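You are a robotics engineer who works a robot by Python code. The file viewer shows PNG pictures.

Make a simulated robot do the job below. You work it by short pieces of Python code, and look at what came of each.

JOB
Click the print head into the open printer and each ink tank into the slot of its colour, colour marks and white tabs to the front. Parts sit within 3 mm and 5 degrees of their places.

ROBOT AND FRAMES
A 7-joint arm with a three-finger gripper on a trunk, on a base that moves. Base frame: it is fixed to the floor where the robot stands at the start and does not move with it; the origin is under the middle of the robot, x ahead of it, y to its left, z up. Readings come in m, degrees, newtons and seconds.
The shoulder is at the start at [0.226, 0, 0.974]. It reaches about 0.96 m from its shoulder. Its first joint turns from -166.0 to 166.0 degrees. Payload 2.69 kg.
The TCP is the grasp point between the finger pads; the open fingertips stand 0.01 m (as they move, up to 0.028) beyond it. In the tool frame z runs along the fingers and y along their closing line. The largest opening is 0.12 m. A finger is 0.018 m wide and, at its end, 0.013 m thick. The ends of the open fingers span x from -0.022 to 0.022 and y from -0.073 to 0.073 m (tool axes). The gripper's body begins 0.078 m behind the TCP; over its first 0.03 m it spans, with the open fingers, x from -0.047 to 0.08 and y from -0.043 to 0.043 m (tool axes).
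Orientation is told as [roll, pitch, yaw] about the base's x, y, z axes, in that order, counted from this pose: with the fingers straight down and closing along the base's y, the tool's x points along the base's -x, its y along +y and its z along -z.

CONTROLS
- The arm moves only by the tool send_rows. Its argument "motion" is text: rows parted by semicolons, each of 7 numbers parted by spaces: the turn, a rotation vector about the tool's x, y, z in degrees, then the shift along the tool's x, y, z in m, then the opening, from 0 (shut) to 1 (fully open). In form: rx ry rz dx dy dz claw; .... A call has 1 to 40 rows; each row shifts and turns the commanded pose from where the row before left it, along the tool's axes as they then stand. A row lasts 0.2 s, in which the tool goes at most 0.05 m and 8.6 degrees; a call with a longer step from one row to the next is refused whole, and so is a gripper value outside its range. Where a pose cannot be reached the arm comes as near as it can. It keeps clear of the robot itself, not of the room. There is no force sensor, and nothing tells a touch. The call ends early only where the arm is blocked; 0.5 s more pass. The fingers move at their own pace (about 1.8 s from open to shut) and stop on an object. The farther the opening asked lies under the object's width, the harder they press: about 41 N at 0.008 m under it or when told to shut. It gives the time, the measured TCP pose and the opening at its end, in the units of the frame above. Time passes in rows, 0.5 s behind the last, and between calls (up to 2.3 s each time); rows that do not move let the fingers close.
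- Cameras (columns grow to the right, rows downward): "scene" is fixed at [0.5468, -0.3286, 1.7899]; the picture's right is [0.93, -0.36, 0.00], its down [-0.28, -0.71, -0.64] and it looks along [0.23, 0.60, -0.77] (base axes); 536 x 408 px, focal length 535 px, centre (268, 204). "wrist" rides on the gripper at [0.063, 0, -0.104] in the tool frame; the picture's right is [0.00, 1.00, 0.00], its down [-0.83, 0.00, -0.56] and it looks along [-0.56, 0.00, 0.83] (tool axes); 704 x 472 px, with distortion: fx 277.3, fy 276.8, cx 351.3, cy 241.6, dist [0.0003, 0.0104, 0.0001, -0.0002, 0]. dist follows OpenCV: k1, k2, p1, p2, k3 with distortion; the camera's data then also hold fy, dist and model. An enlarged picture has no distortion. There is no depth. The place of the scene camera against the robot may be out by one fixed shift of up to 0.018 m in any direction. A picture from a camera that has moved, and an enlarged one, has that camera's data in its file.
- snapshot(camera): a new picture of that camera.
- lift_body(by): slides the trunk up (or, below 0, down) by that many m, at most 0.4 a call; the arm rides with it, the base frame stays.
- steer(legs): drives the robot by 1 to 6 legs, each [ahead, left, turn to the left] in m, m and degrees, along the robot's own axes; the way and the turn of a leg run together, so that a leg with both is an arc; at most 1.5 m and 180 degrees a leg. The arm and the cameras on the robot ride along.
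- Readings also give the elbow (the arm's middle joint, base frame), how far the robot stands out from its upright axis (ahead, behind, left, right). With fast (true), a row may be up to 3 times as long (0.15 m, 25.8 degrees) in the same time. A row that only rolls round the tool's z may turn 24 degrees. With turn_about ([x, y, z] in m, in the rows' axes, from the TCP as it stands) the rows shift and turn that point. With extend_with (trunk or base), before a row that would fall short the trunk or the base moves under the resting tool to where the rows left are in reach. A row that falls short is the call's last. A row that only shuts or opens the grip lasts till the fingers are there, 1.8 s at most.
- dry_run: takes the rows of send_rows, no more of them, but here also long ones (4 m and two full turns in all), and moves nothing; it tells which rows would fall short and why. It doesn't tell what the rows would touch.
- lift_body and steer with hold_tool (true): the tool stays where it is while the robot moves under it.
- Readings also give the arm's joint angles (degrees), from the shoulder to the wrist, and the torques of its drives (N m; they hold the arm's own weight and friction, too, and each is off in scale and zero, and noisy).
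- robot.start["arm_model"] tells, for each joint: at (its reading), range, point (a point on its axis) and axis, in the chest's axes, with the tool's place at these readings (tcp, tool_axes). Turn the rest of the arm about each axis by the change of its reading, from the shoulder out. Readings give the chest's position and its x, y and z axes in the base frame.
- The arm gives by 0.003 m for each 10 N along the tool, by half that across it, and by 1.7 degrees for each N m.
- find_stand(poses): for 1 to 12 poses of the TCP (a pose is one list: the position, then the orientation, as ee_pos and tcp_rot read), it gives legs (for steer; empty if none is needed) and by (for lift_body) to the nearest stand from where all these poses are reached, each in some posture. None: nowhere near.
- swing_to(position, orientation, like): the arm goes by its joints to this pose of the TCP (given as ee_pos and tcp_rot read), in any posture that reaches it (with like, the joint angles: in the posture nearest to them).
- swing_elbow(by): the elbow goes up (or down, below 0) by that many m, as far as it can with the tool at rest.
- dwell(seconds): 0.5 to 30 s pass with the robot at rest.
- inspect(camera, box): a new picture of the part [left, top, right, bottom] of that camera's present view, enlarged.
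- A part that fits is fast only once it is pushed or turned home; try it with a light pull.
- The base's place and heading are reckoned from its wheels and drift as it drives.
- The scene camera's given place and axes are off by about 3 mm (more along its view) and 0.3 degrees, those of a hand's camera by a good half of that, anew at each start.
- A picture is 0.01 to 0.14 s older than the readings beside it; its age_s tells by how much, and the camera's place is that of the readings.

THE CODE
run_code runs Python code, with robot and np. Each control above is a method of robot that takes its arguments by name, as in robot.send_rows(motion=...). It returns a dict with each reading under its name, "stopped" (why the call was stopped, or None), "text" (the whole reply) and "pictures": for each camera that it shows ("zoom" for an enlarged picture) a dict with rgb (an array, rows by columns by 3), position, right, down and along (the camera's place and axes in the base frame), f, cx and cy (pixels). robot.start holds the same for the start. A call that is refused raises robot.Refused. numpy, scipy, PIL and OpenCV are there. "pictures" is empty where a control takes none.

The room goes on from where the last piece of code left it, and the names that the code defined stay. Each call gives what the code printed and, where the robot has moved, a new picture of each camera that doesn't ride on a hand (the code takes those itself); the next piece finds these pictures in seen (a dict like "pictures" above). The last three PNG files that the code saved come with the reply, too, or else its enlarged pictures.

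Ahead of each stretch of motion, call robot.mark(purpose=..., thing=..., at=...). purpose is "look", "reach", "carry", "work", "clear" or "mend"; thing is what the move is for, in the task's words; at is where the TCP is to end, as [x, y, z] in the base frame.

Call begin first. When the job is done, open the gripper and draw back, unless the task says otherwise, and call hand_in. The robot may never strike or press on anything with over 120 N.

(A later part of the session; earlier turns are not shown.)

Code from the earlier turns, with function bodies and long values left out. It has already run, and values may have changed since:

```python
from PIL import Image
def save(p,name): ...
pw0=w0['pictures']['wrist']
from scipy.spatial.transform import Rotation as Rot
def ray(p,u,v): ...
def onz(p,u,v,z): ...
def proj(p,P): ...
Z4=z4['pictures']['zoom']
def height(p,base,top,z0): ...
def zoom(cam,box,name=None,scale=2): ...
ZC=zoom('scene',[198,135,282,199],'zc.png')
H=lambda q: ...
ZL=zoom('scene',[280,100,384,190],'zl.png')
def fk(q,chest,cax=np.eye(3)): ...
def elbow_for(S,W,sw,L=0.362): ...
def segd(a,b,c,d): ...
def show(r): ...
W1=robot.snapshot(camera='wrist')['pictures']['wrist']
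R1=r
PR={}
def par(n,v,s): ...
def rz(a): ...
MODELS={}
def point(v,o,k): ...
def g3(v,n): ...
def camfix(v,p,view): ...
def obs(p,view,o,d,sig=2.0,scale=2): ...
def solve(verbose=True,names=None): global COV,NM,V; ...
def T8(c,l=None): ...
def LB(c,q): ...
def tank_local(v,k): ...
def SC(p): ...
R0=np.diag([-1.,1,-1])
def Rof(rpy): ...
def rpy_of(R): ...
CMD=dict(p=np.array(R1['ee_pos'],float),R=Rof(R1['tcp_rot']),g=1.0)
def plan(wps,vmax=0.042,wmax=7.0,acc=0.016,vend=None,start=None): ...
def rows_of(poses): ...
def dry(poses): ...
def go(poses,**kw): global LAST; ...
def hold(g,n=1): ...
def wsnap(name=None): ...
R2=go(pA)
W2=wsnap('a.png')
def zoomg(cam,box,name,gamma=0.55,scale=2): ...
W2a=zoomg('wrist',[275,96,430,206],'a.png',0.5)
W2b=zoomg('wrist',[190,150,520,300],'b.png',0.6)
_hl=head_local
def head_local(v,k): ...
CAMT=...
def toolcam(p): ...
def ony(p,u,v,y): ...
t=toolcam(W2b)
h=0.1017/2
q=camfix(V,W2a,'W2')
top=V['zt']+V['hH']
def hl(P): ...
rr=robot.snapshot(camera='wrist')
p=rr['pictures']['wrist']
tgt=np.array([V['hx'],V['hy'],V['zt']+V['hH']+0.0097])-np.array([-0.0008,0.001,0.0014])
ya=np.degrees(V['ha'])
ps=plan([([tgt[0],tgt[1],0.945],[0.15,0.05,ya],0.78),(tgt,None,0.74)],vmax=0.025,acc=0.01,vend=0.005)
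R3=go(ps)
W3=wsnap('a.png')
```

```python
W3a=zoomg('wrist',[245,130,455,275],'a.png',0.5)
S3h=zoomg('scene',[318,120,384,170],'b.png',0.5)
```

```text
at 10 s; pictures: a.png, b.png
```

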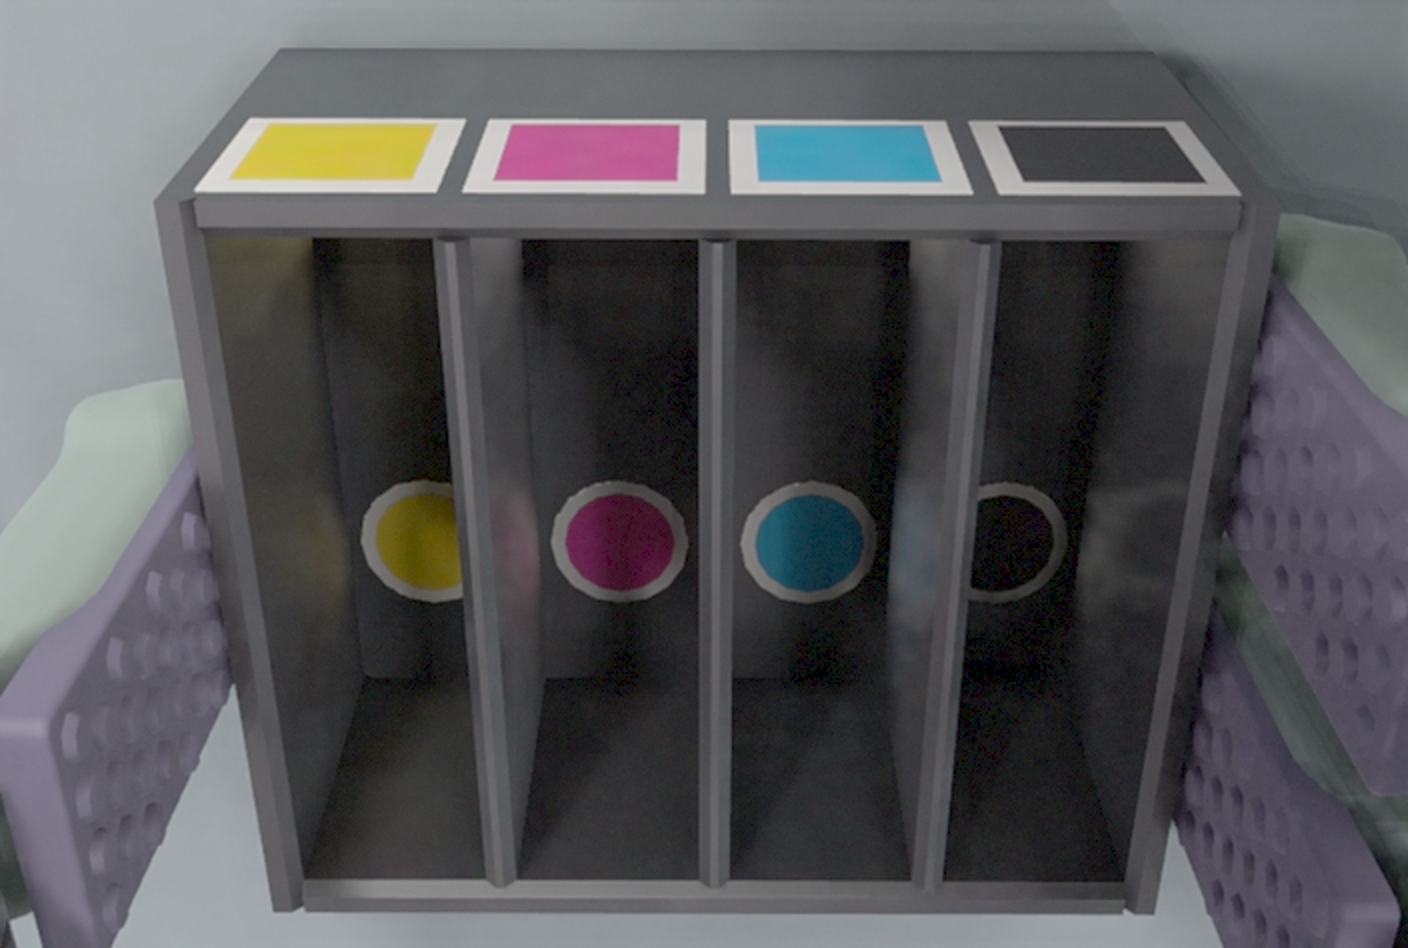

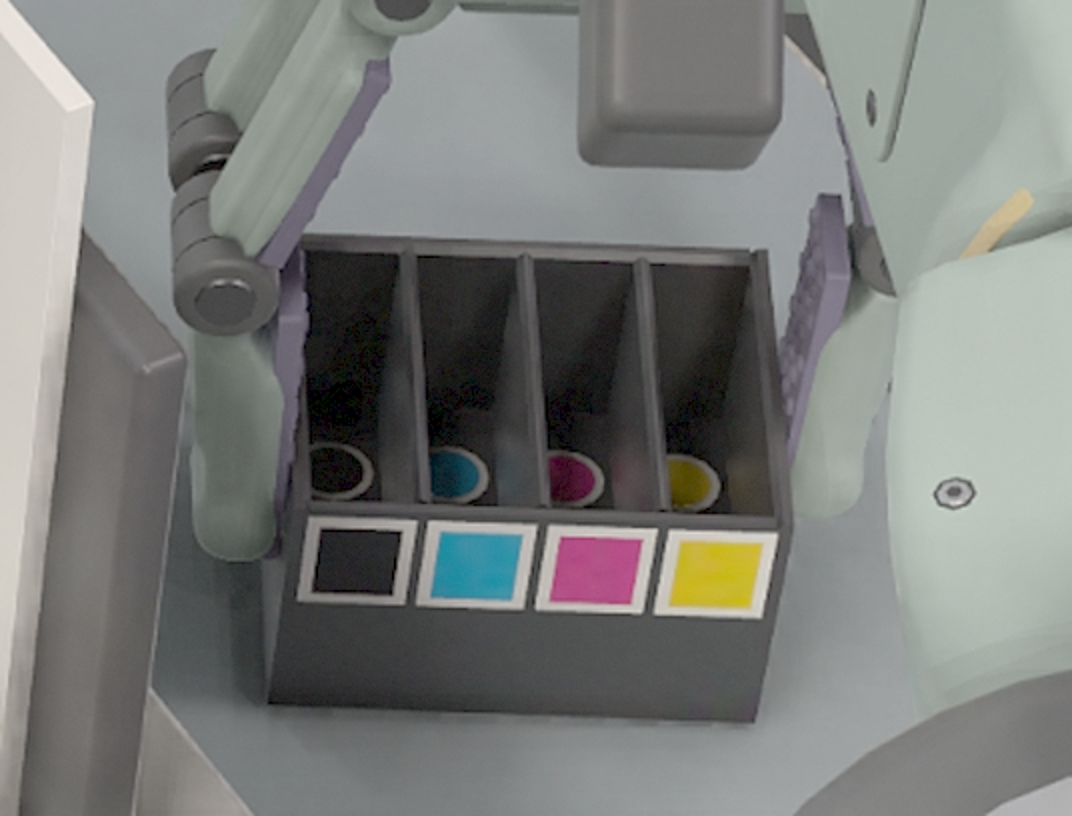

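```python
HOBS3={**LB('K',[(1241,195),(998,194),(968,121),(1185,122)]),**LB('C',[(973,194),(730,193),(728,120),(946,121)]),**LB('M',[(705,193),(463,192),(489,119),(706,120)]),**LB('Y',[(437,192),(195,191),(250,118),(466,119)]),'bFL':(1153,52),'bFR':(280,48),'tFL':(1280,205),'tFR':(156,201),'tBL':(1154,914),'tBR':(274,911),'oM':(620,541),'oC':(809,542)}
obs(W3a,'W3','h',HOBS3,sig=2.5)
PR['hW'][1:]=[0.072,0.0004]
solve(names=['sc','wm','zt','t','h','W2','W3'])
# given mount of the wrist camera in the tool frame
Ms=[];
for rr,p in ((robot.start,pw0),(R1,W1),(R2,W2),(R3,W3)):
    R=Rof(rr['tcp_rot']); Ms.append((R.T@(p['position']-rr['ee_pos']),R.T@np.stack([p['right'],p['down'],p['along']],1)))
    print(Ms[-1][0],Ms[-1][1].T.ravel())
MP=np.mean([m[0] for m in Ms],0); MR=Rot.from_matrix([m[1] for m in Ms]).mean().as_matrix()
def true_tool(view,p):
    "tool pose that goes with the fitted camera pose"
    A=np.stack([p['right'],p['down'],p['along']],1); U,_,Vt=np.linalg.svd(A); A=U@Vt
    pos=p['position']+g3(V,view+'_'); A=Rot.from_rotvec(g3(V,view+'r_')).as_matrix()@A
    R=A@MR.T; return pos-R@MP,R
tp,tR=true_tool('W3',W3); print(tp,rpy_of(tR))
HT=tR.T@(np.array([V['hx'],V['hy'],V['zt']])-tp); HR=tR.T@rz(V['ha'])
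print('head bottom centre in tool',HT, 'rot',Rot.from_matrix(R0.T@HR).as_euler('xyz',degrees=True))
```

```text
rms 0.4
sc_x=-5.7±2.6  scr_x=0.04°±0.15  wm_x=-0.3±1.3  wmr_x=0.04°±0.10  sc_y=-2.9±2.6  scr_y=-0.07°±0.14  wm_y=0.3±1.3  wmr_y=-0.09°±0.10  sc_z=-11.0±4.5  scr_z=-0.21°±0.14  wm_z=0.1±1.4  wmr_z=-0.11°±0.13  zt=859.3±1.7  tL=52.2±0.3  tW=14.0±0.1  tz=917.0±2.0  ts=11.0±0.1  hx=1062.9±1.4  hy=461.5±1.3  hW=71.7±0.3  hD=58.2±0.2  hH=40.4±0.3  hp=17.3±0.1  hs=15.6±0.1  hs2=17.1±0.1  hzl=30.3±0.2  ha=65.80°±0.16  ts2=14.1±0.1  hfz=7.7±1.1  hfx=12.3±0.4  W2_x=0.1±0.5  W2r_x=-0.02°±0.08  W2_y=0.5±0.5  W2r_y=-0.03°±0.08  W2_z=0.2±0.5  W2r_z=0.04°±0.08  W3_x=-0.1±0.5  W3r_x=-0.01°±0.09  W3_y=-0.4±0.5  W3r_y=0.00°±0.09  W3_z=-0.3±0.5  W3r_z=-0.05°±0.08
[ 0.064   0.0003 -0.1054] [ 0.0046  1.     -0.0005 -0.8314  0.0035 -0.5557 -0.5556  0.0029  0.8314]
[ 0.0646 -0.0016 -0.1046] [ 0.0036  1.     -0.0022 -0.8314  0.0019 -0.5555 -0.5555  0.0038  0.8316]
[ 0.0644  0.0004 -0.1046] [ 0.0015  1.     -0.0012 -0.8316  0.0006 -0.5555 -0.5554  0.0019  0.8315]
[ 0.0628 -0.0009 -0.1038] [ 0.0045  0.9999 -0.0002 -0.8313  0.0036 -0.5557 -0.5557  0.0027  0.8313]
[1.0619 0.4603 0.9094] [ 0.0577  0.0957 65.7987]
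head bottom centre in tool [-0.0016 -0.0004  0.0502] rot [-0.0577 -0.0957  0.002 ]
at 10 s; pictures: none, as the robot has not moved
```

```python
zt=V['zt']; q=SC(Z4)
hp=height(q,(414,301),(424,240),zt)[1][2]; print('printer top',hp)
A=onz(q,118,122,hp);B=onz(q,223,85,hp); n=np.cross(B-A,[0,0,1]);n/=np.linalg.norm(n)
o,d=ray(q,160,141); fl=o+d*((A-o)@n)/(d@n); print('floor edge',fl)
for q_ in [(203,327),(424,240),(118,122),(222,302),(347,252),(223,85)]: print(q_,onz(q,*q_,hp))
print('lid',height(SC(ZL),(412/2,650/2),(452/2,240/2),hp),'support',height(SC(ZL),(478/2,676/2),(514/2,378/2),hp))
cz=fl[2]+0.06
cc=np.mean([onz(SC(ZC),u/2,v/2,cz) for u,v in [(114,213),(308,524),(685,392),(480,89)]],0); print('carriage',cc)
p0=CMD['p']
pB=plan([([p0[0]+0.002,p0[1]-0.004,0.955],None,None),([1.066,0.36,1.05],[0.1,0.05,52],None),([1.0,0.225,1.085],[0.1,0,33],None),([0.86,0.235,1.09],[0.05,0,16],None),([0.785,0.35,1.085],[0,0,7.5],None),([cc[0]+0.004,cc[1]-0.004,1.06],[0,0,5.5],None)],acc=0.013)
for P,Q,g in pB: print(P,rpy_of(Q).round(1),round(g,2))
m,_=rows_of(pB); print(robot.dry_run(motion=m)['text'])
```

```text
printer top 0.9811913887377821
floor edge [0.7175 0.5959 0.9211]
(203, 327) [0.6648 0.2221 0.9812]
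(424, 240) [0.9529 0.2471 0.9812]
(118, 122) [0.6625 0.5882 0.9812]
(222, 302) [0.6957 0.2473 0.9812]
(347, 252) [0.8586 0.2635 0.9812]
(223, 85) [0.8212 0.6105 0.9812]
lid (array([0.9135, 0.3363, 0.9812]), array([0.9129, 0.3366, 1.1041])) support (array([0.924 , 0.3235, 0.9812]), array([0.9239, 0.3236, 1.0728]))
carriage [0.755  0.4387 0.9811]
[1.0639 0.4594 0.9209] [ 0.2  0.  65.7] 0.5
[1.0651 0.4571 0.946 ] [ 0.2  0.  65.7] 0.5
[1.0656 0.4447 0.9815] [ 0.1  0.  64.5] 0.5
[1.0658 0.4176 1.012 ] [ 0.1  0.  60.6] 0.5
[1.066  0.3849 1.0365] [ 0.1  0.  55.7] 0.5
[1.0652 0.3484 1.0546] [ 0.1  0.  50.5] 0.5
[1.0567 0.31   1.0656] [ 0.1  0.  46.2] 0.5
[1.0425 0.2726 1.074 ] [ 0.1  0.  42.2] 0.5
[1.0216 0.2383 1.0812] [ 0.1  0.  37.4] 0.5
[0.9878 0.2252 1.086 ] [ 0.1  0.  30.9] 0.5
[0.947  0.2268 1.088 ] [ 0.1  0.  25.5] 0.5
[0.9062 0.2295 1.0893] [ 0.1  0.  21. ] 0.5
[0.8656 0.234  1.09  ] [ 0.1  0.  16.6] 0.5
[0.8323 0.2555 1.0895] [ 0.   0.  12.7] 0.5
[0.8111 0.2904 1.0882] [ 0.   0.  10.2] 0.5
[0.7943 0.3276 1.0865] [0.  0.  8.4] 0.5
[0.7789 0.3653 1.0829] [0. 0. 7.] 0.5
[0.7672 0.4    1.073 ] [0. 0. 6.] 0.5
[0.7613 0.4231 1.0645] [0.  0.  5.6] 0.5
[0.759  0.4347 1.06  ] [0.  0.  5.5] 0.5
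every row is in reach
at 10 s; pictures: scene
```

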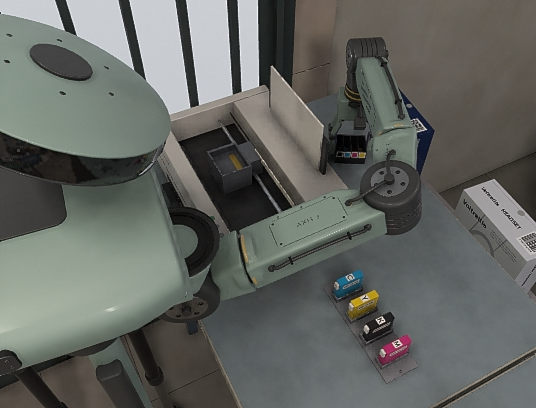

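```python
pB=plan([([p0[0]+0.002,p0[1]-0.004,0.955],None,None),([1.068,0.35,1.05],[0.1,0.05,52],None),([1.0,0.215,1.09],[0.1,0,33],None),([0.86,0.222,1.095],[0.05,0,16],None),([0.785,0.34,1.092],[0,0,7.5],None),([cc[0]+0.004,cc[1]-0.002,1.082],[0,0,5.5],None)],acc=0.013)
robot.mark(purpose='carry',thing='print head',at=[float(cc[0]),float(cc[1]),1.01])
R4=go(pB)
W4=wsnap('a.png')
```

```text
n=21 t=14.9 stopped=None cmd=[0.759  0.4367 1.082 ] [-0.   0.   5.5] meas=[0.7569, 0.4355, 1.0828] [-0.1, -0.4, 5.8] err_mm=[-2.1 -1.2  0.8] grip=0.0717
   q [11.1, 116.5, -56.2, 117.2, 129.8, -104.0, 112.9] tau [0.09, 12.71, 7.75, -4.57, -0.02, 0.02, -0.25] elbow [0.8984, 0.1217, 1.2119] chest z 1.0325
at 15 s; pictures: scene, a.png
```

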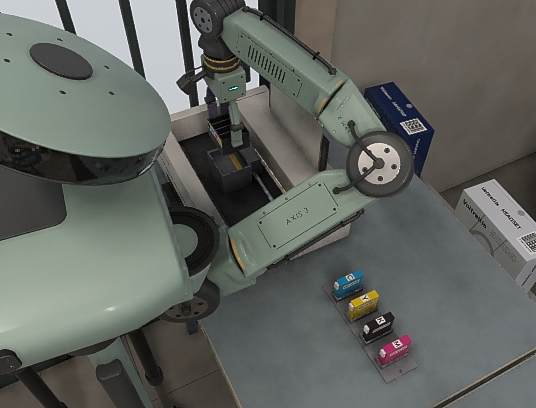

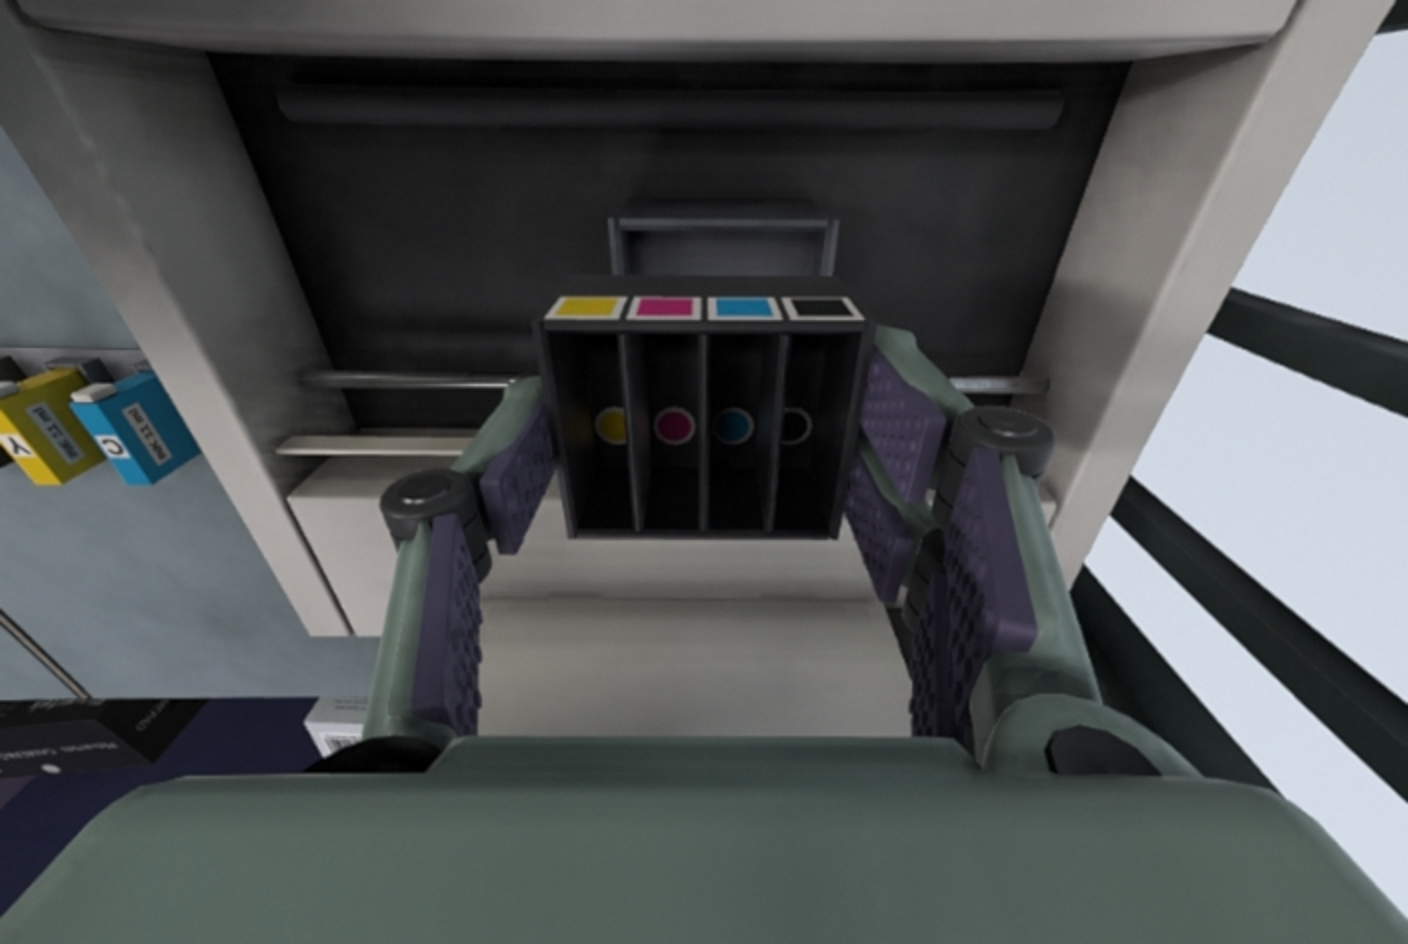

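```python
W4a=zoomg('wrist',[265,90,445,200],'a.png',0.55)
S4=zoomg('scene',[186,105,276,200],'b.png',0.6)
W4b=zoomg('wrist',[0,170,110,250],'c.png',0.8)
```

```text
at 15 s; pictures: a.png, b.png, c.png
```

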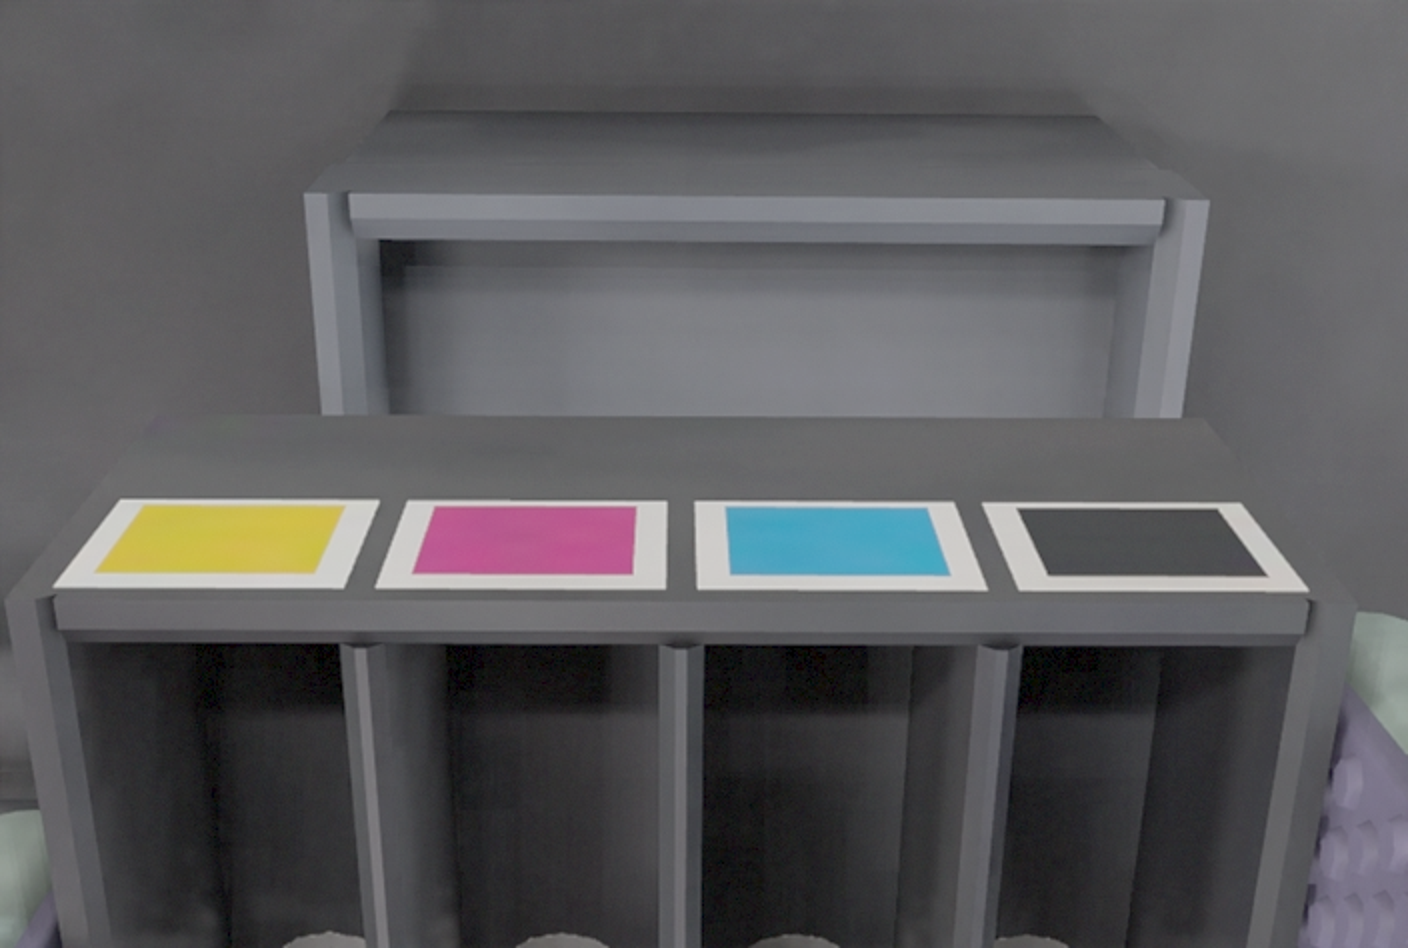

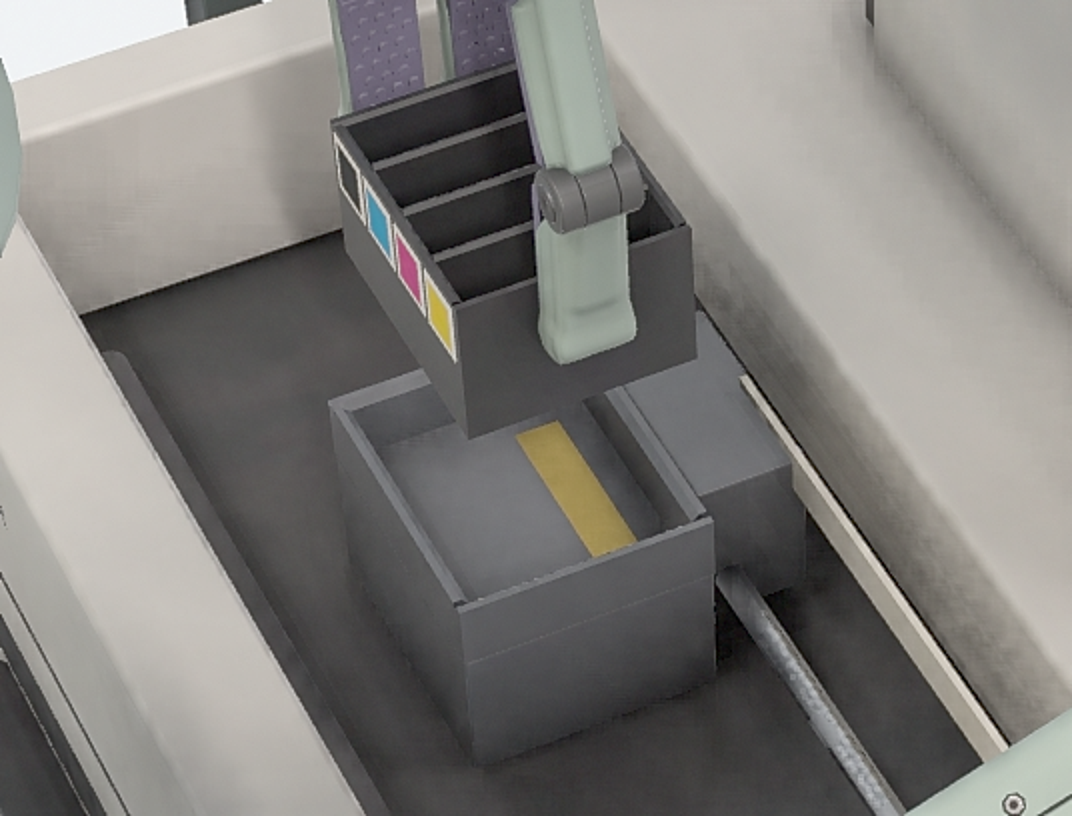

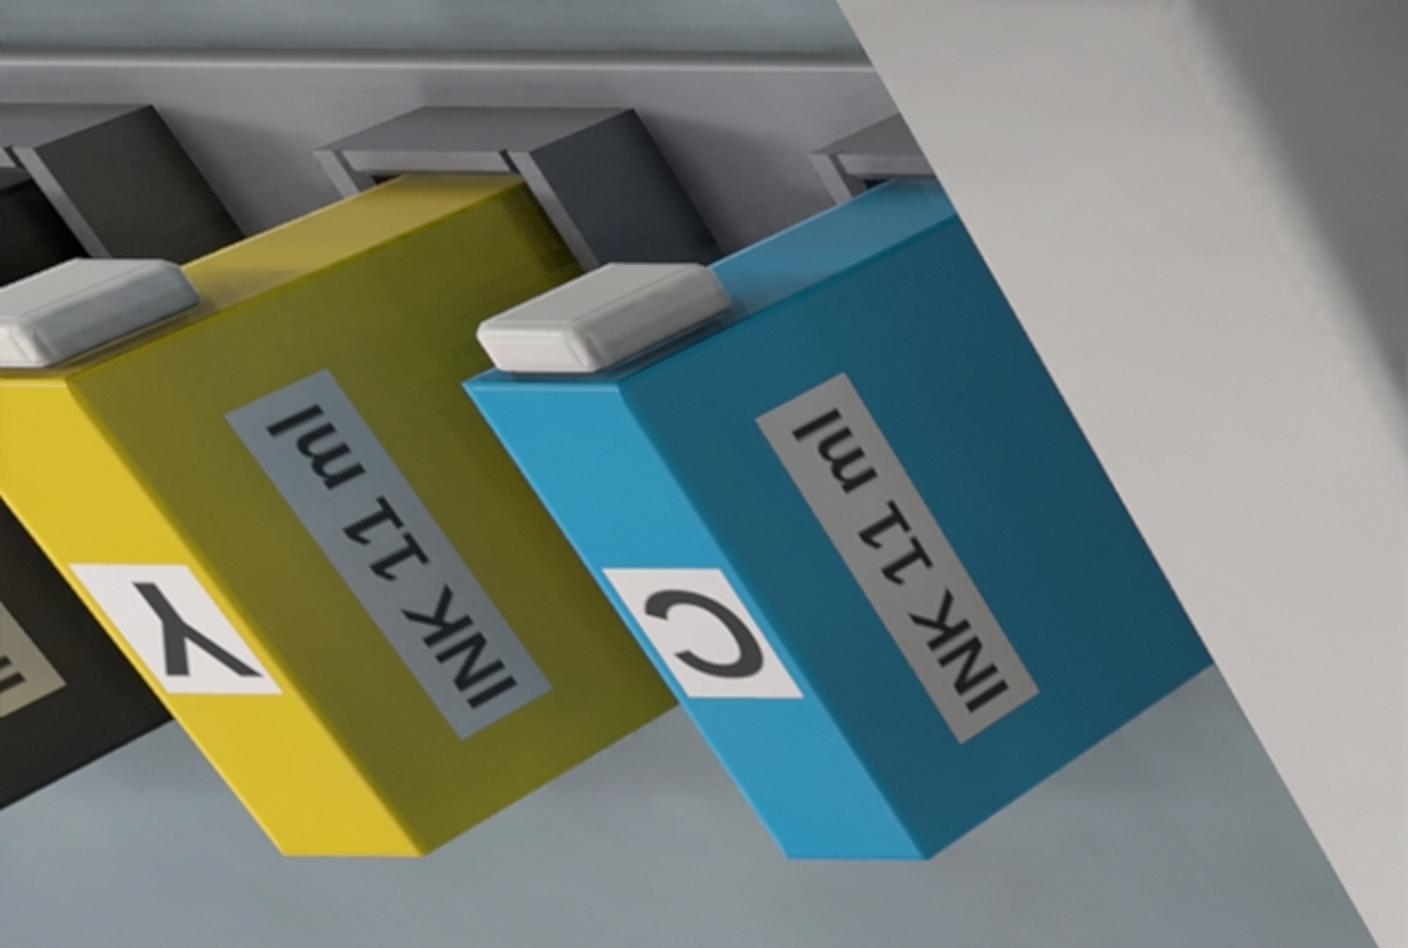

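```python
def free_obj(name,local,p,yaw,tilt=3.0):
    for a,x in zip('xyz',p): par(name+'_'+a,x,0.05)
    par(name+'r_x',0,np.radians(tilt));par(name+'r_y',0,np.radians(tilt));par(name+'r_z',np.radians(yaw),0.3)
    MODELS[name]=lambda v,k: g3(v,name+'_')+Rot.from_euler('xyz',g3(v,name+'r_')).as_matrix()@local(v,k)
def pose_of(name): return g3(V,name+'_'),Rot.from_euler('xyz',g3(V,name+'r_')).as_matrix()
free_obj('H4',lambda v,k:head_local(v,k),[0.758,0.436,1.032],5.7)
obs(W4a,'W4','H4',{**LB('K',[(1308,592),(1018,591),(982,503),(1242,503)]),**LB('C',[(987,590),(697,589),(695,501),(953,502)]),**LB('M',[(666,589),(376,588),(407,500),(667,501)]),**LB('Y',[(346,588),(53,587),(120,499),(380,500)]),'bFL':(1204,420),'tFR':(6,599),'tFL':(1357,604)},sig=2.5)
obs(S4,'s','H4',{'tFL':(331,122),'tFR':(455,309),'tBR':(691,226),'bFR':(468,438),'bBR':(696,356),'bFL':(344,250)},sig=2)
obs(W4a,'W4','c',dict(FR=(305,193),FL=(1209,200)),sig=2)
obs(S4,'s','c',dict(FL=(328,402),FR=(459,612),BR=(713,519)),sig=2)
obs(W4b,'W4','C',T8([(622,385),(462,384),(788,858),(927,859)],[(724,569),(602,568),(688,697),(805,698)]),sig=4)
obs(W4b,'W4','Y',T8([(70,381),None,(284,854),(423,856)],[(188,565),(69,564),(166,692),(283,694)]),sig=4)
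for n,x in dict(cx=0.755,cy=0.44,cz=0.98).items(): PR[n][0]=PR[n][1]=x
solve(names=['sc','wm','zt','t','h','W4','c','H4','C','Y','K','M'])
hp4,hR4=pose_of('H4'); tp,tR=true_tool('W4',W4); print('tool',tp,rpy_of(tR))
print('head in tool',tR.T@(hp4-tp),Rot.from_matrix(R0.T@tR.T@hR4).as_euler('xyz',degrees=True))
print('pocket - head',np.array([V['cx'],V['cy'],V['cz']])-hp4,np.degrees(V['ca']-V['H4r_z']))
print('pocket depth',height(SC(ZC),(154,262),(159.5,301.5),V['cz']))
q=camfix(V,W4a,'W4')
def cl(P): return rz(V['ca']).T@(P-np.array([V['cx'],V['cy'],V['cz']]))*1000
print(cl(onz(q,336/2,300/2,V['cz'])),cl(onz(q,360/2,300/2,V['cz']-0.003)),cl(onz(q,1168/2,300/2,V['cz'])),cl(onz(q,1146/2,300/2,V['cz']-0.003)),cl(onz(q,750/2,222/2,V['cz'])),cl(onz(q,750/2,242/2,V['cz']-0.003)))
```

```text
rms 0.4
sc_x=-5.4±2.3  scr_x=0.10°±0.12  wm_x=-0.3±1.0  wmr_x=0.10°±0.09  sc_y=-2.8±2.3  scr_y=-0.01°±0.11  wm_y=-0.2±1.1  wmr_y=-0.13°±0.09  sc_z=-12.0±2.8  scr_z=-0.28°±0.10  wm_z=-0.2±1.3  wmr_z=0.01°±0.10  zt=859.8±1.6  tL=52.1±0.2  tW=14.0±0.1  tz=917.4±1.7  ts=11.0±0.1  Cx=883.4±1.0  Cy=118.1±1.1  Ca=5.49°±0.25  Yx=888.2±1.0  Yy=68.2±1.2  Ya=5.43°±0.20  Kx=892.9±1.1  Ky=18.3±1.2  Ka=5.45°±0.20  Mx=897.7±1.1  My=-31.6±1.2  Ma=5.48°±0.20  hx=1062.7±1.1  hy=460.7±0.9  hW=71.6±0.2  hD=58.1±0.2  hH=40.3±0.2  hp=17.2±0.0  hs=15.6±0.1  hs2=17.1±0.1  hzl=30.2±0.2  ha=65.67°±0.13  cx=756.5±0.8  cy=443.4±1.0  cz=976.5±1.6  cD=67.4±0.4  cW=80.5±0.3  ca=5.49°±0.17  ts2=14.0±0.1  hfz=7.6±1.1  hfx=12.3±0.4  H4_x=757.8±0.8  H4_y=436.9±1.0  H4_z=1034.3±1.6  H4r_x=-0.18°±0.19  H4r_y=-0.21°±0.20  H4r_z=5.67°±0.14  W4_x=-0.3±0.6  W4r_x=0.02°±0.08  W4_y=0.1±0.6  W4r_y=0.08°±0.09  W4_z=-0.2±0.5  W4r_z=-0.08°±0.08
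tool [0.7568 0.4374 1.0839] [-0.1598 -0.2073  5.7501]
head in tool [-0.0008 -0.0004  0.0497] [-0.0238 -0.0033 -0.0815]
pocket - head [-0.0013  0.0065 -0.0577] -0.1792867666377512
pocket depth (array([0.7272, 0.4006, 0.9765]), array([0.7277, 0.4005, 0.9577]))
[-24.8082 -38.2289   0.    ] [-24.2571 -36.4483  -3.    ] [-25.3595  37.7632   0.    ] [-24.7854  36.3587  -3.    ] [-31.6224  -0.5609   0.    ] [-29.4745  -0.4292  -3.    ]
at 15 s; pictures: none, as the robot has not moved
```

```python
def cmd_for(objp,objR,goalp,goalR,toolp):
    "commanded pose that takes an object held at (objp,objR) to (goalp,goalR)"
    dR=goalR@objR.T; newtool=goalp+dR@(toolp-objp)
    return CMD['p']+(newtool-toolp), rpy_of(dR@CMD['R'])
Cc=np.array([V['cx'],V['cy'],V['cz']])
gp,go_=cmd_for(hp4,hR4,Cc+[0,0,0.004],rz(V['ca']),tp); print(gp,go_)
robot.mark(purpose='carry',thing='print head',at=[float(x) for x in gp])
R5=go(plan([([gp[0],gp[1],gp[2]+0.018],go_,None),(gp,None,None)],vmax=0.02,acc=0.009,vend=0.004))
W5a=zoomg('wrist',[255,110,455,200],'a.png',0.55)
S5=zoomg('scene',[192,128,276,196],'b.png',0.6)
```

```text
[0.7578 0.4431 1.0283] [0.1826 0.2117 5.3213]
n=6 t=16.4 stopped=None cmd=[0.7578 0.4431 1.0283] [0.18 0.21 5.32] meas=[0.7566, 0.4428, 1.0279] [0.1, 0.1, 5.2] err_mm=[-1.2 -0.3 -0.4] grip=0.0717
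   q [10.9, 113.0, -61.7, 123.0, 124.9, -98.6, 114.9] tau [-0.26, 13.01, 7.85, -4.17, 0.02, 0.0, -0.21] elbow [0.9089, 0.1224, 1.1872] chest z 1.0325
at 16 s; pictures: scene, a.png, b.png
```

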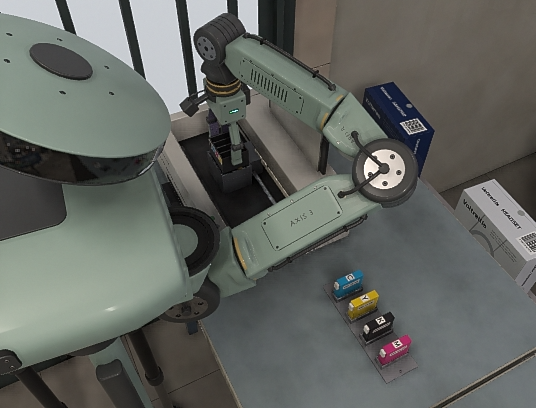

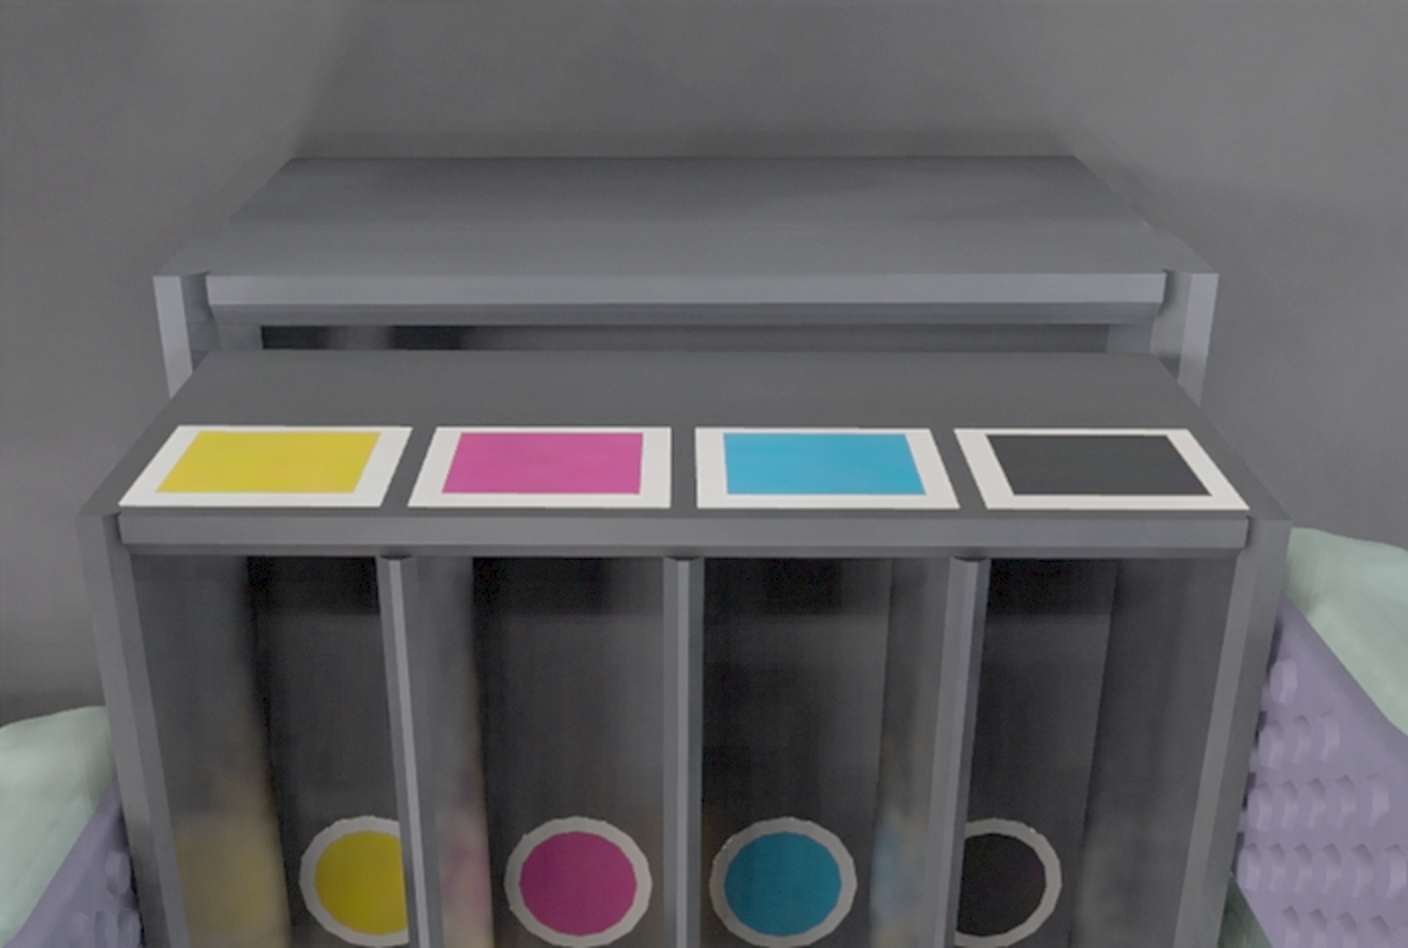

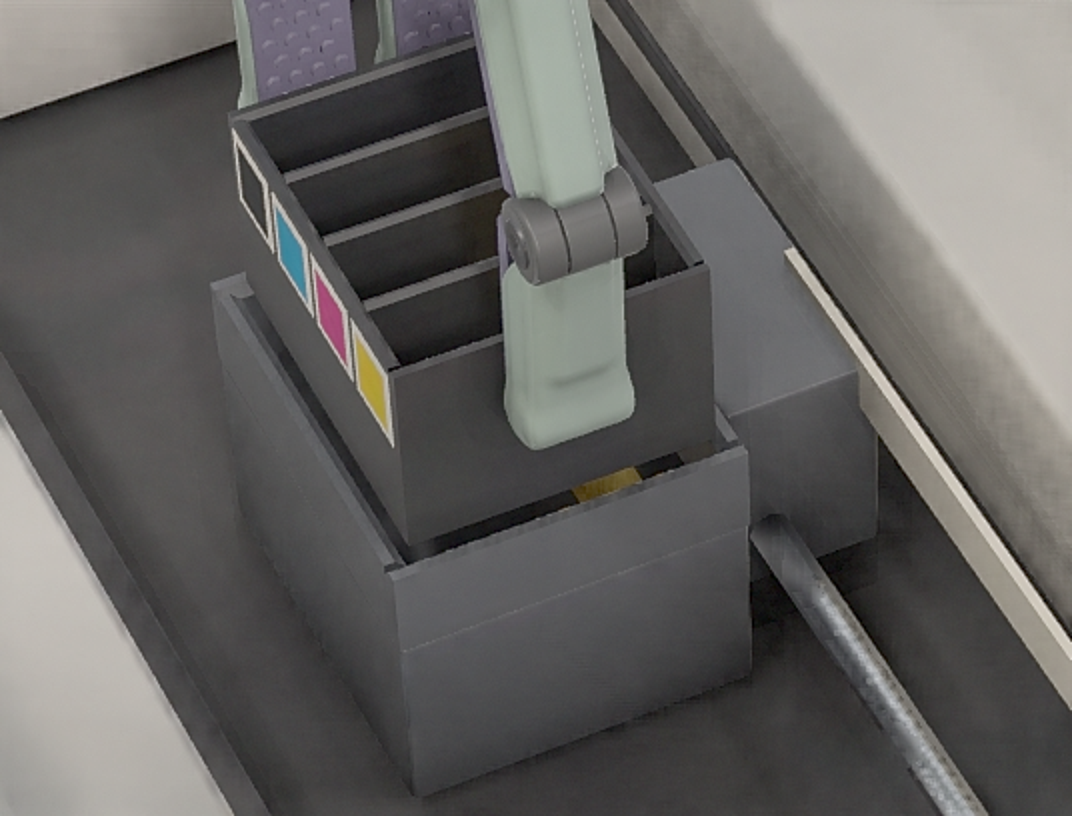

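```python
free_obj('H5',lambda v,k:head_local(v,k),[0.7565,0.443,0.98],5.5)
obs(W5a,'W5','H5',{**LB('K',[(1248,510),(987,509),(954,429),(1188,430)]),**LB('C',[(959,508),(697,507),(695,428),(930,429)]),**LB('M',[(670,507),(409,506),(437,427),(671,428)]),**LB('Y',[(382,506),(121,505),(180,426),(413,427)]),'bFL':(1153,353),'bFR':(211,350),'tFR':(80,516),'tFL':(1291,521),'oM':(578,882),'oC':(783,883)},sig=2.5)
obs(S5,'s','H5',{'tFL':(229,116),'tFR':(392,372),'tBR':(709,264),'bFR':(408,545)},sig=2)
obs(W5a,'W5','c',dict(FR=(155,276),FL=(1217,273)),sig=2)
obs(S5,'s','c',dict(FL=(211,284),FR=(391,574),BR=(747,448)),sig=2)
solve(names=['W5','c','H5'])
hp5,hR5=pose_of('H5'); tp,tR=true_tool('W5',W5a); print('tool',tp,rpy_of(tR))
Cc=np.array([V['cx'],V['cy'],V['cz']])
print('pocket - head',Cc-hp5,np.degrees(V['ca']-V['H5r_z']))
```

```text
s H5 {'tFR': (np.float64(0.3), np.float64(2.0))}
rms 0.44
cx=756.4±0.7  cy=443.1±1.0  cz=977.2±1.6  cD=67.2±0.3  cW=80.1±0.2  ca=5.53°±0.14  H5_x=756.9±0.8  H5_y=442.7±1.0  H5_z=979.3±1.6  H5r_x=-0.05°±0.19  H5r_y=0.14°±0.18  H5r_z=5.19°±0.15  W5_x=0.1±0.4  W5r_x=0.00°±0.10  W5_y=1.1±0.6  W5r_y=-0.04°±0.10  W5_z=0.4±0.5  W5r_z=0.03°±0.09
tool [0.7561 0.4423 1.0289] [0.1435 0.0957 5.2519]
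pocket - head [-0.0006  0.0004 -0.0022] 0.34352249095818066
at 16 s; pictures: none, as the robot has not moved
```

```python
gp,go_=cmd_for(hp5,hR5,Cc+[0,0,0.0],rz(V['ca']),tp)
go_[:2]=[0.18,0.15]
robot.mark(purpose='work',thing='print head',at=[float(gp[0]),float(gp[1]),float(gp[2]-0.019)])
Rg=Rof(go_)
ps=[(gp+[0,0,dz],Rg,0.5) for dz in (-0.001,-0.006,-0.011,-0.016,-0.020,-0.0235,-0.027)]
R6=go(ps)
W6a=zoomg('wrist',[255,110,455,200],'a.png',0.55)
S6=zoomg('scene',[192,128,276,196],'b.png',0.6)
```

```text
n=7 t=18.1 stopped=None cmd=[0.7571 0.4435 0.9991] [0.18 0.15 5.67] meas=[0.7561, 0.4432, 1.0105] [0.1, 0.1, 5.6] err_mm=[-1.  -0.3 11.4] grip=0.0717
   q [10.6, 111.6, -63.9, 124.8, 122.8, -97.1, 115.1] tau [-1.62, 9.58, 0.35, 0.49, -0.48, 1.1, -0.18] elbow [0.9104, 0.1213, 1.1813] chest z 1.0339
at 18 s; pictures: scene, a.png, b.png
```

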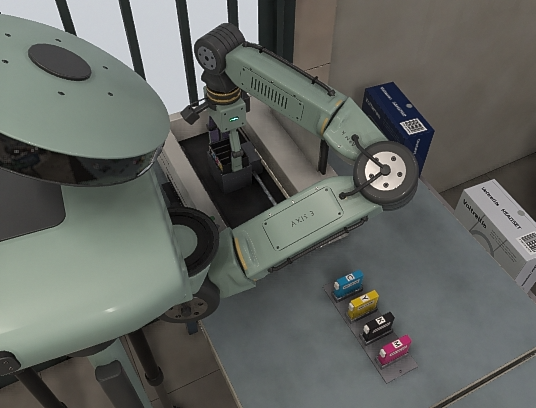

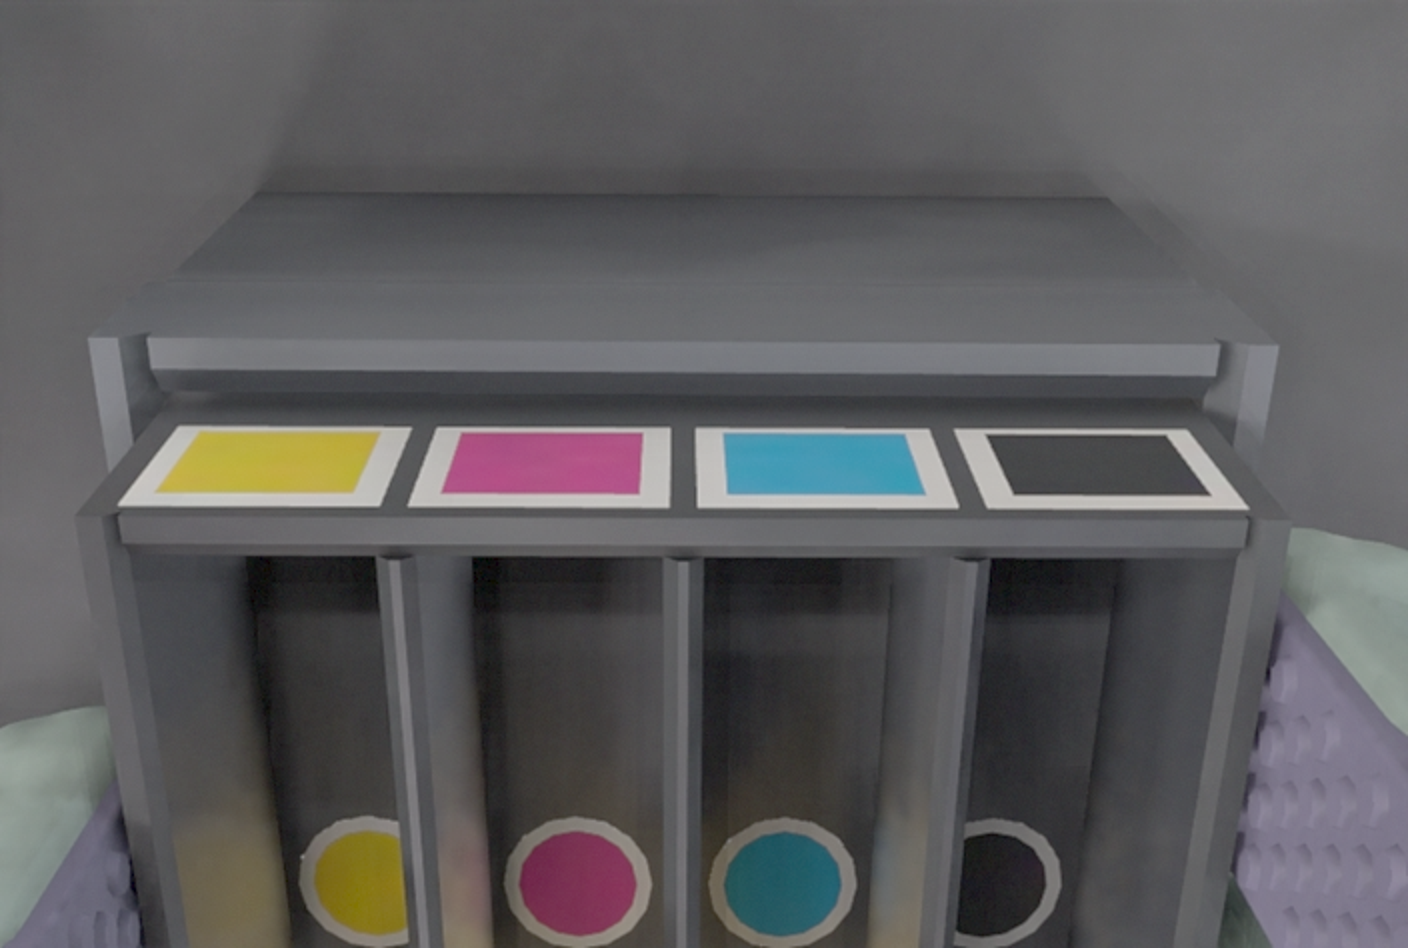

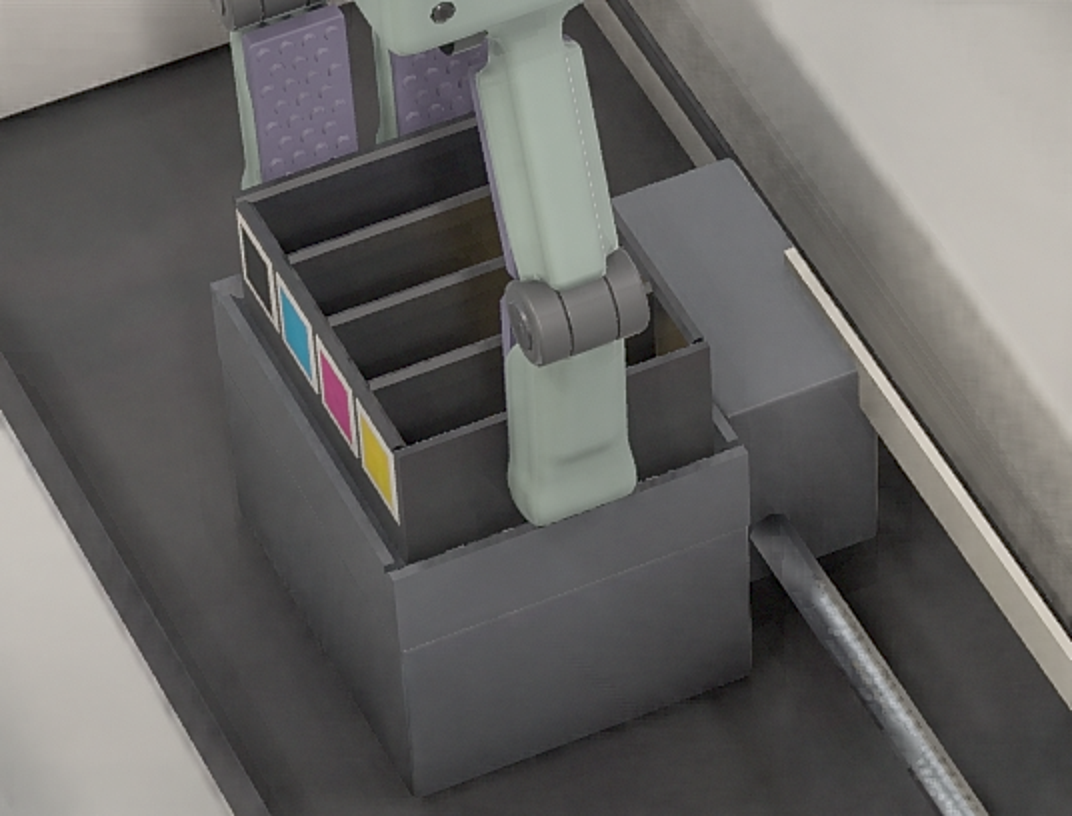

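```python
def force(r,r0):
    P,T=fk(r['joint angles'],np.array(r['chest position']),np.array(r['chest axes']))
    J=[]
    for i in range(7):
        q=np.array(r['joint angles'],float);q[i]+=0.01
        P2,_=fk(q,np.array(r['chest position']),np.array(r['chest axes'])); J.append((P2[-1]-P[-1])/np.radians(0.01))
    J=np.array(J); dt=np.array(r['joint torques'])-np.array(r0['joint torques'])
    F=np.linalg.lstsq(J,dt,rcond=None)[0]; return F.round(1)
print('force by the hand',force(R6,R5))
free_obj('H6',lambda v,k:head_local(v,k),[0.7565,0.443,0.96],5.5)
obs(W6a,'W6','H6',{**LB('K',[(1248,510),(987,509),(954,429),(1188,430)]),**LB('C',[(959,508),(697,507),(695,428),(930,429)]),**LB('M',[(670,507),(409,506),(437,427),(671,428)]),**LB('Y',[(381,506),(119,505),(179,426),(412,427)]),'tFR':(79,516),'tFL':(1291,521),'oM':(578,882),'oC':(783,883)},sig=2.5)
obs(S6,'s','H6',{'tFL':(234,196),'tFR':(396,452),'tBR':(709,343)},sig=2)
obs(W6a,'W6','c',dict(FR=(89,337),FL=(1278,346)),sig=2)
solve(names=['W6','c','H6','H5'])
hp6,hR6=pose_of('H6'); Cc=np.array([V['cx'],V['cy'],V['cz']]); print('head - rim',(hp6-Cc)*1000)
q=SC(ZC)
def on_plane(p,u,v,P0,n): o,d=ray(p,u,v); return o+d*((P0-o)@n)/(d@n)
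ex,ey=rz(V['ca'])[:,0],rz(V['ca'])[:,1]
print('floor edge on far wall',cl(on_plane(q,330/2,237/2,Cc+ey*0.0363,ey)),cl(on_plane(q,470/2,187/2,Cc+ey*0.0363,ey)))
print('floor edge on back wall',cl(on_plane(q,545/2,297/2,Cc+ex*0.0295,ex)))
print('seam outside',cl(on_plane(q,500/2,539/2,Cc-ey*V['cW']/2,ey)),'rim',cl(on_plane(q,500/2,458/2,Cc-ey*V['cW']/2,ey)))
g=np.clip((ZC['rgb']/255.)**0.5*255,0,255).astype(np.uint8)[30:310,40:370]
Image.fromarray(g).resize((330*4,280*4),Image.BICUBIC).save('a.png')
```

```text
force by the hand [ -1.5   5.2 -28.1]
W1 Y {'FR': (np.float64(0.7), np.float64(2.0))}
rms 0.44
cx=756.4±0.7  cy=443.1±0.9  cz=977.0±1.6  cD=67.1±0.3  cW=80.1±0.2  ca=5.51°±0.12  H5_x=757.0±0.7  H5_y=442.7±0.9  H5_z=979.2±1.6  H5r_x=-0.04°±0.19  H5r_y=0.13°±0.18  H5r_z=5.17°±0.15  H6_x=756.5±0.7  H6_y=443.1±0.9  H6_z=960.1±1.6  H6r_x=-0.23°±0.21  H6r_y=0.13°±0.21  H6r_z=5.64°±0.15  W6_x=-0.7±0.4  W6r_x=-0.04°±0.10  W6_y=0.1±0.4  W6r_y=0.02°±0.10  W6_z=0.5±0.4  W6r_z=0.00°±0.08
head - rim [  0.0272   0.0021 -16.8912]
floor edge on far wall [  2.9504  36.3    -18.7877] [ 29.1486  36.3    -18.473 ]
floor edge on back wall [ 29.5      6.6723 -18.7892]
seam outside [ -0.412  -40.0467 -19.4689] rim [  0.5121 -40.0467  -0.7558]
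at 18 s; pictures: a.png
```

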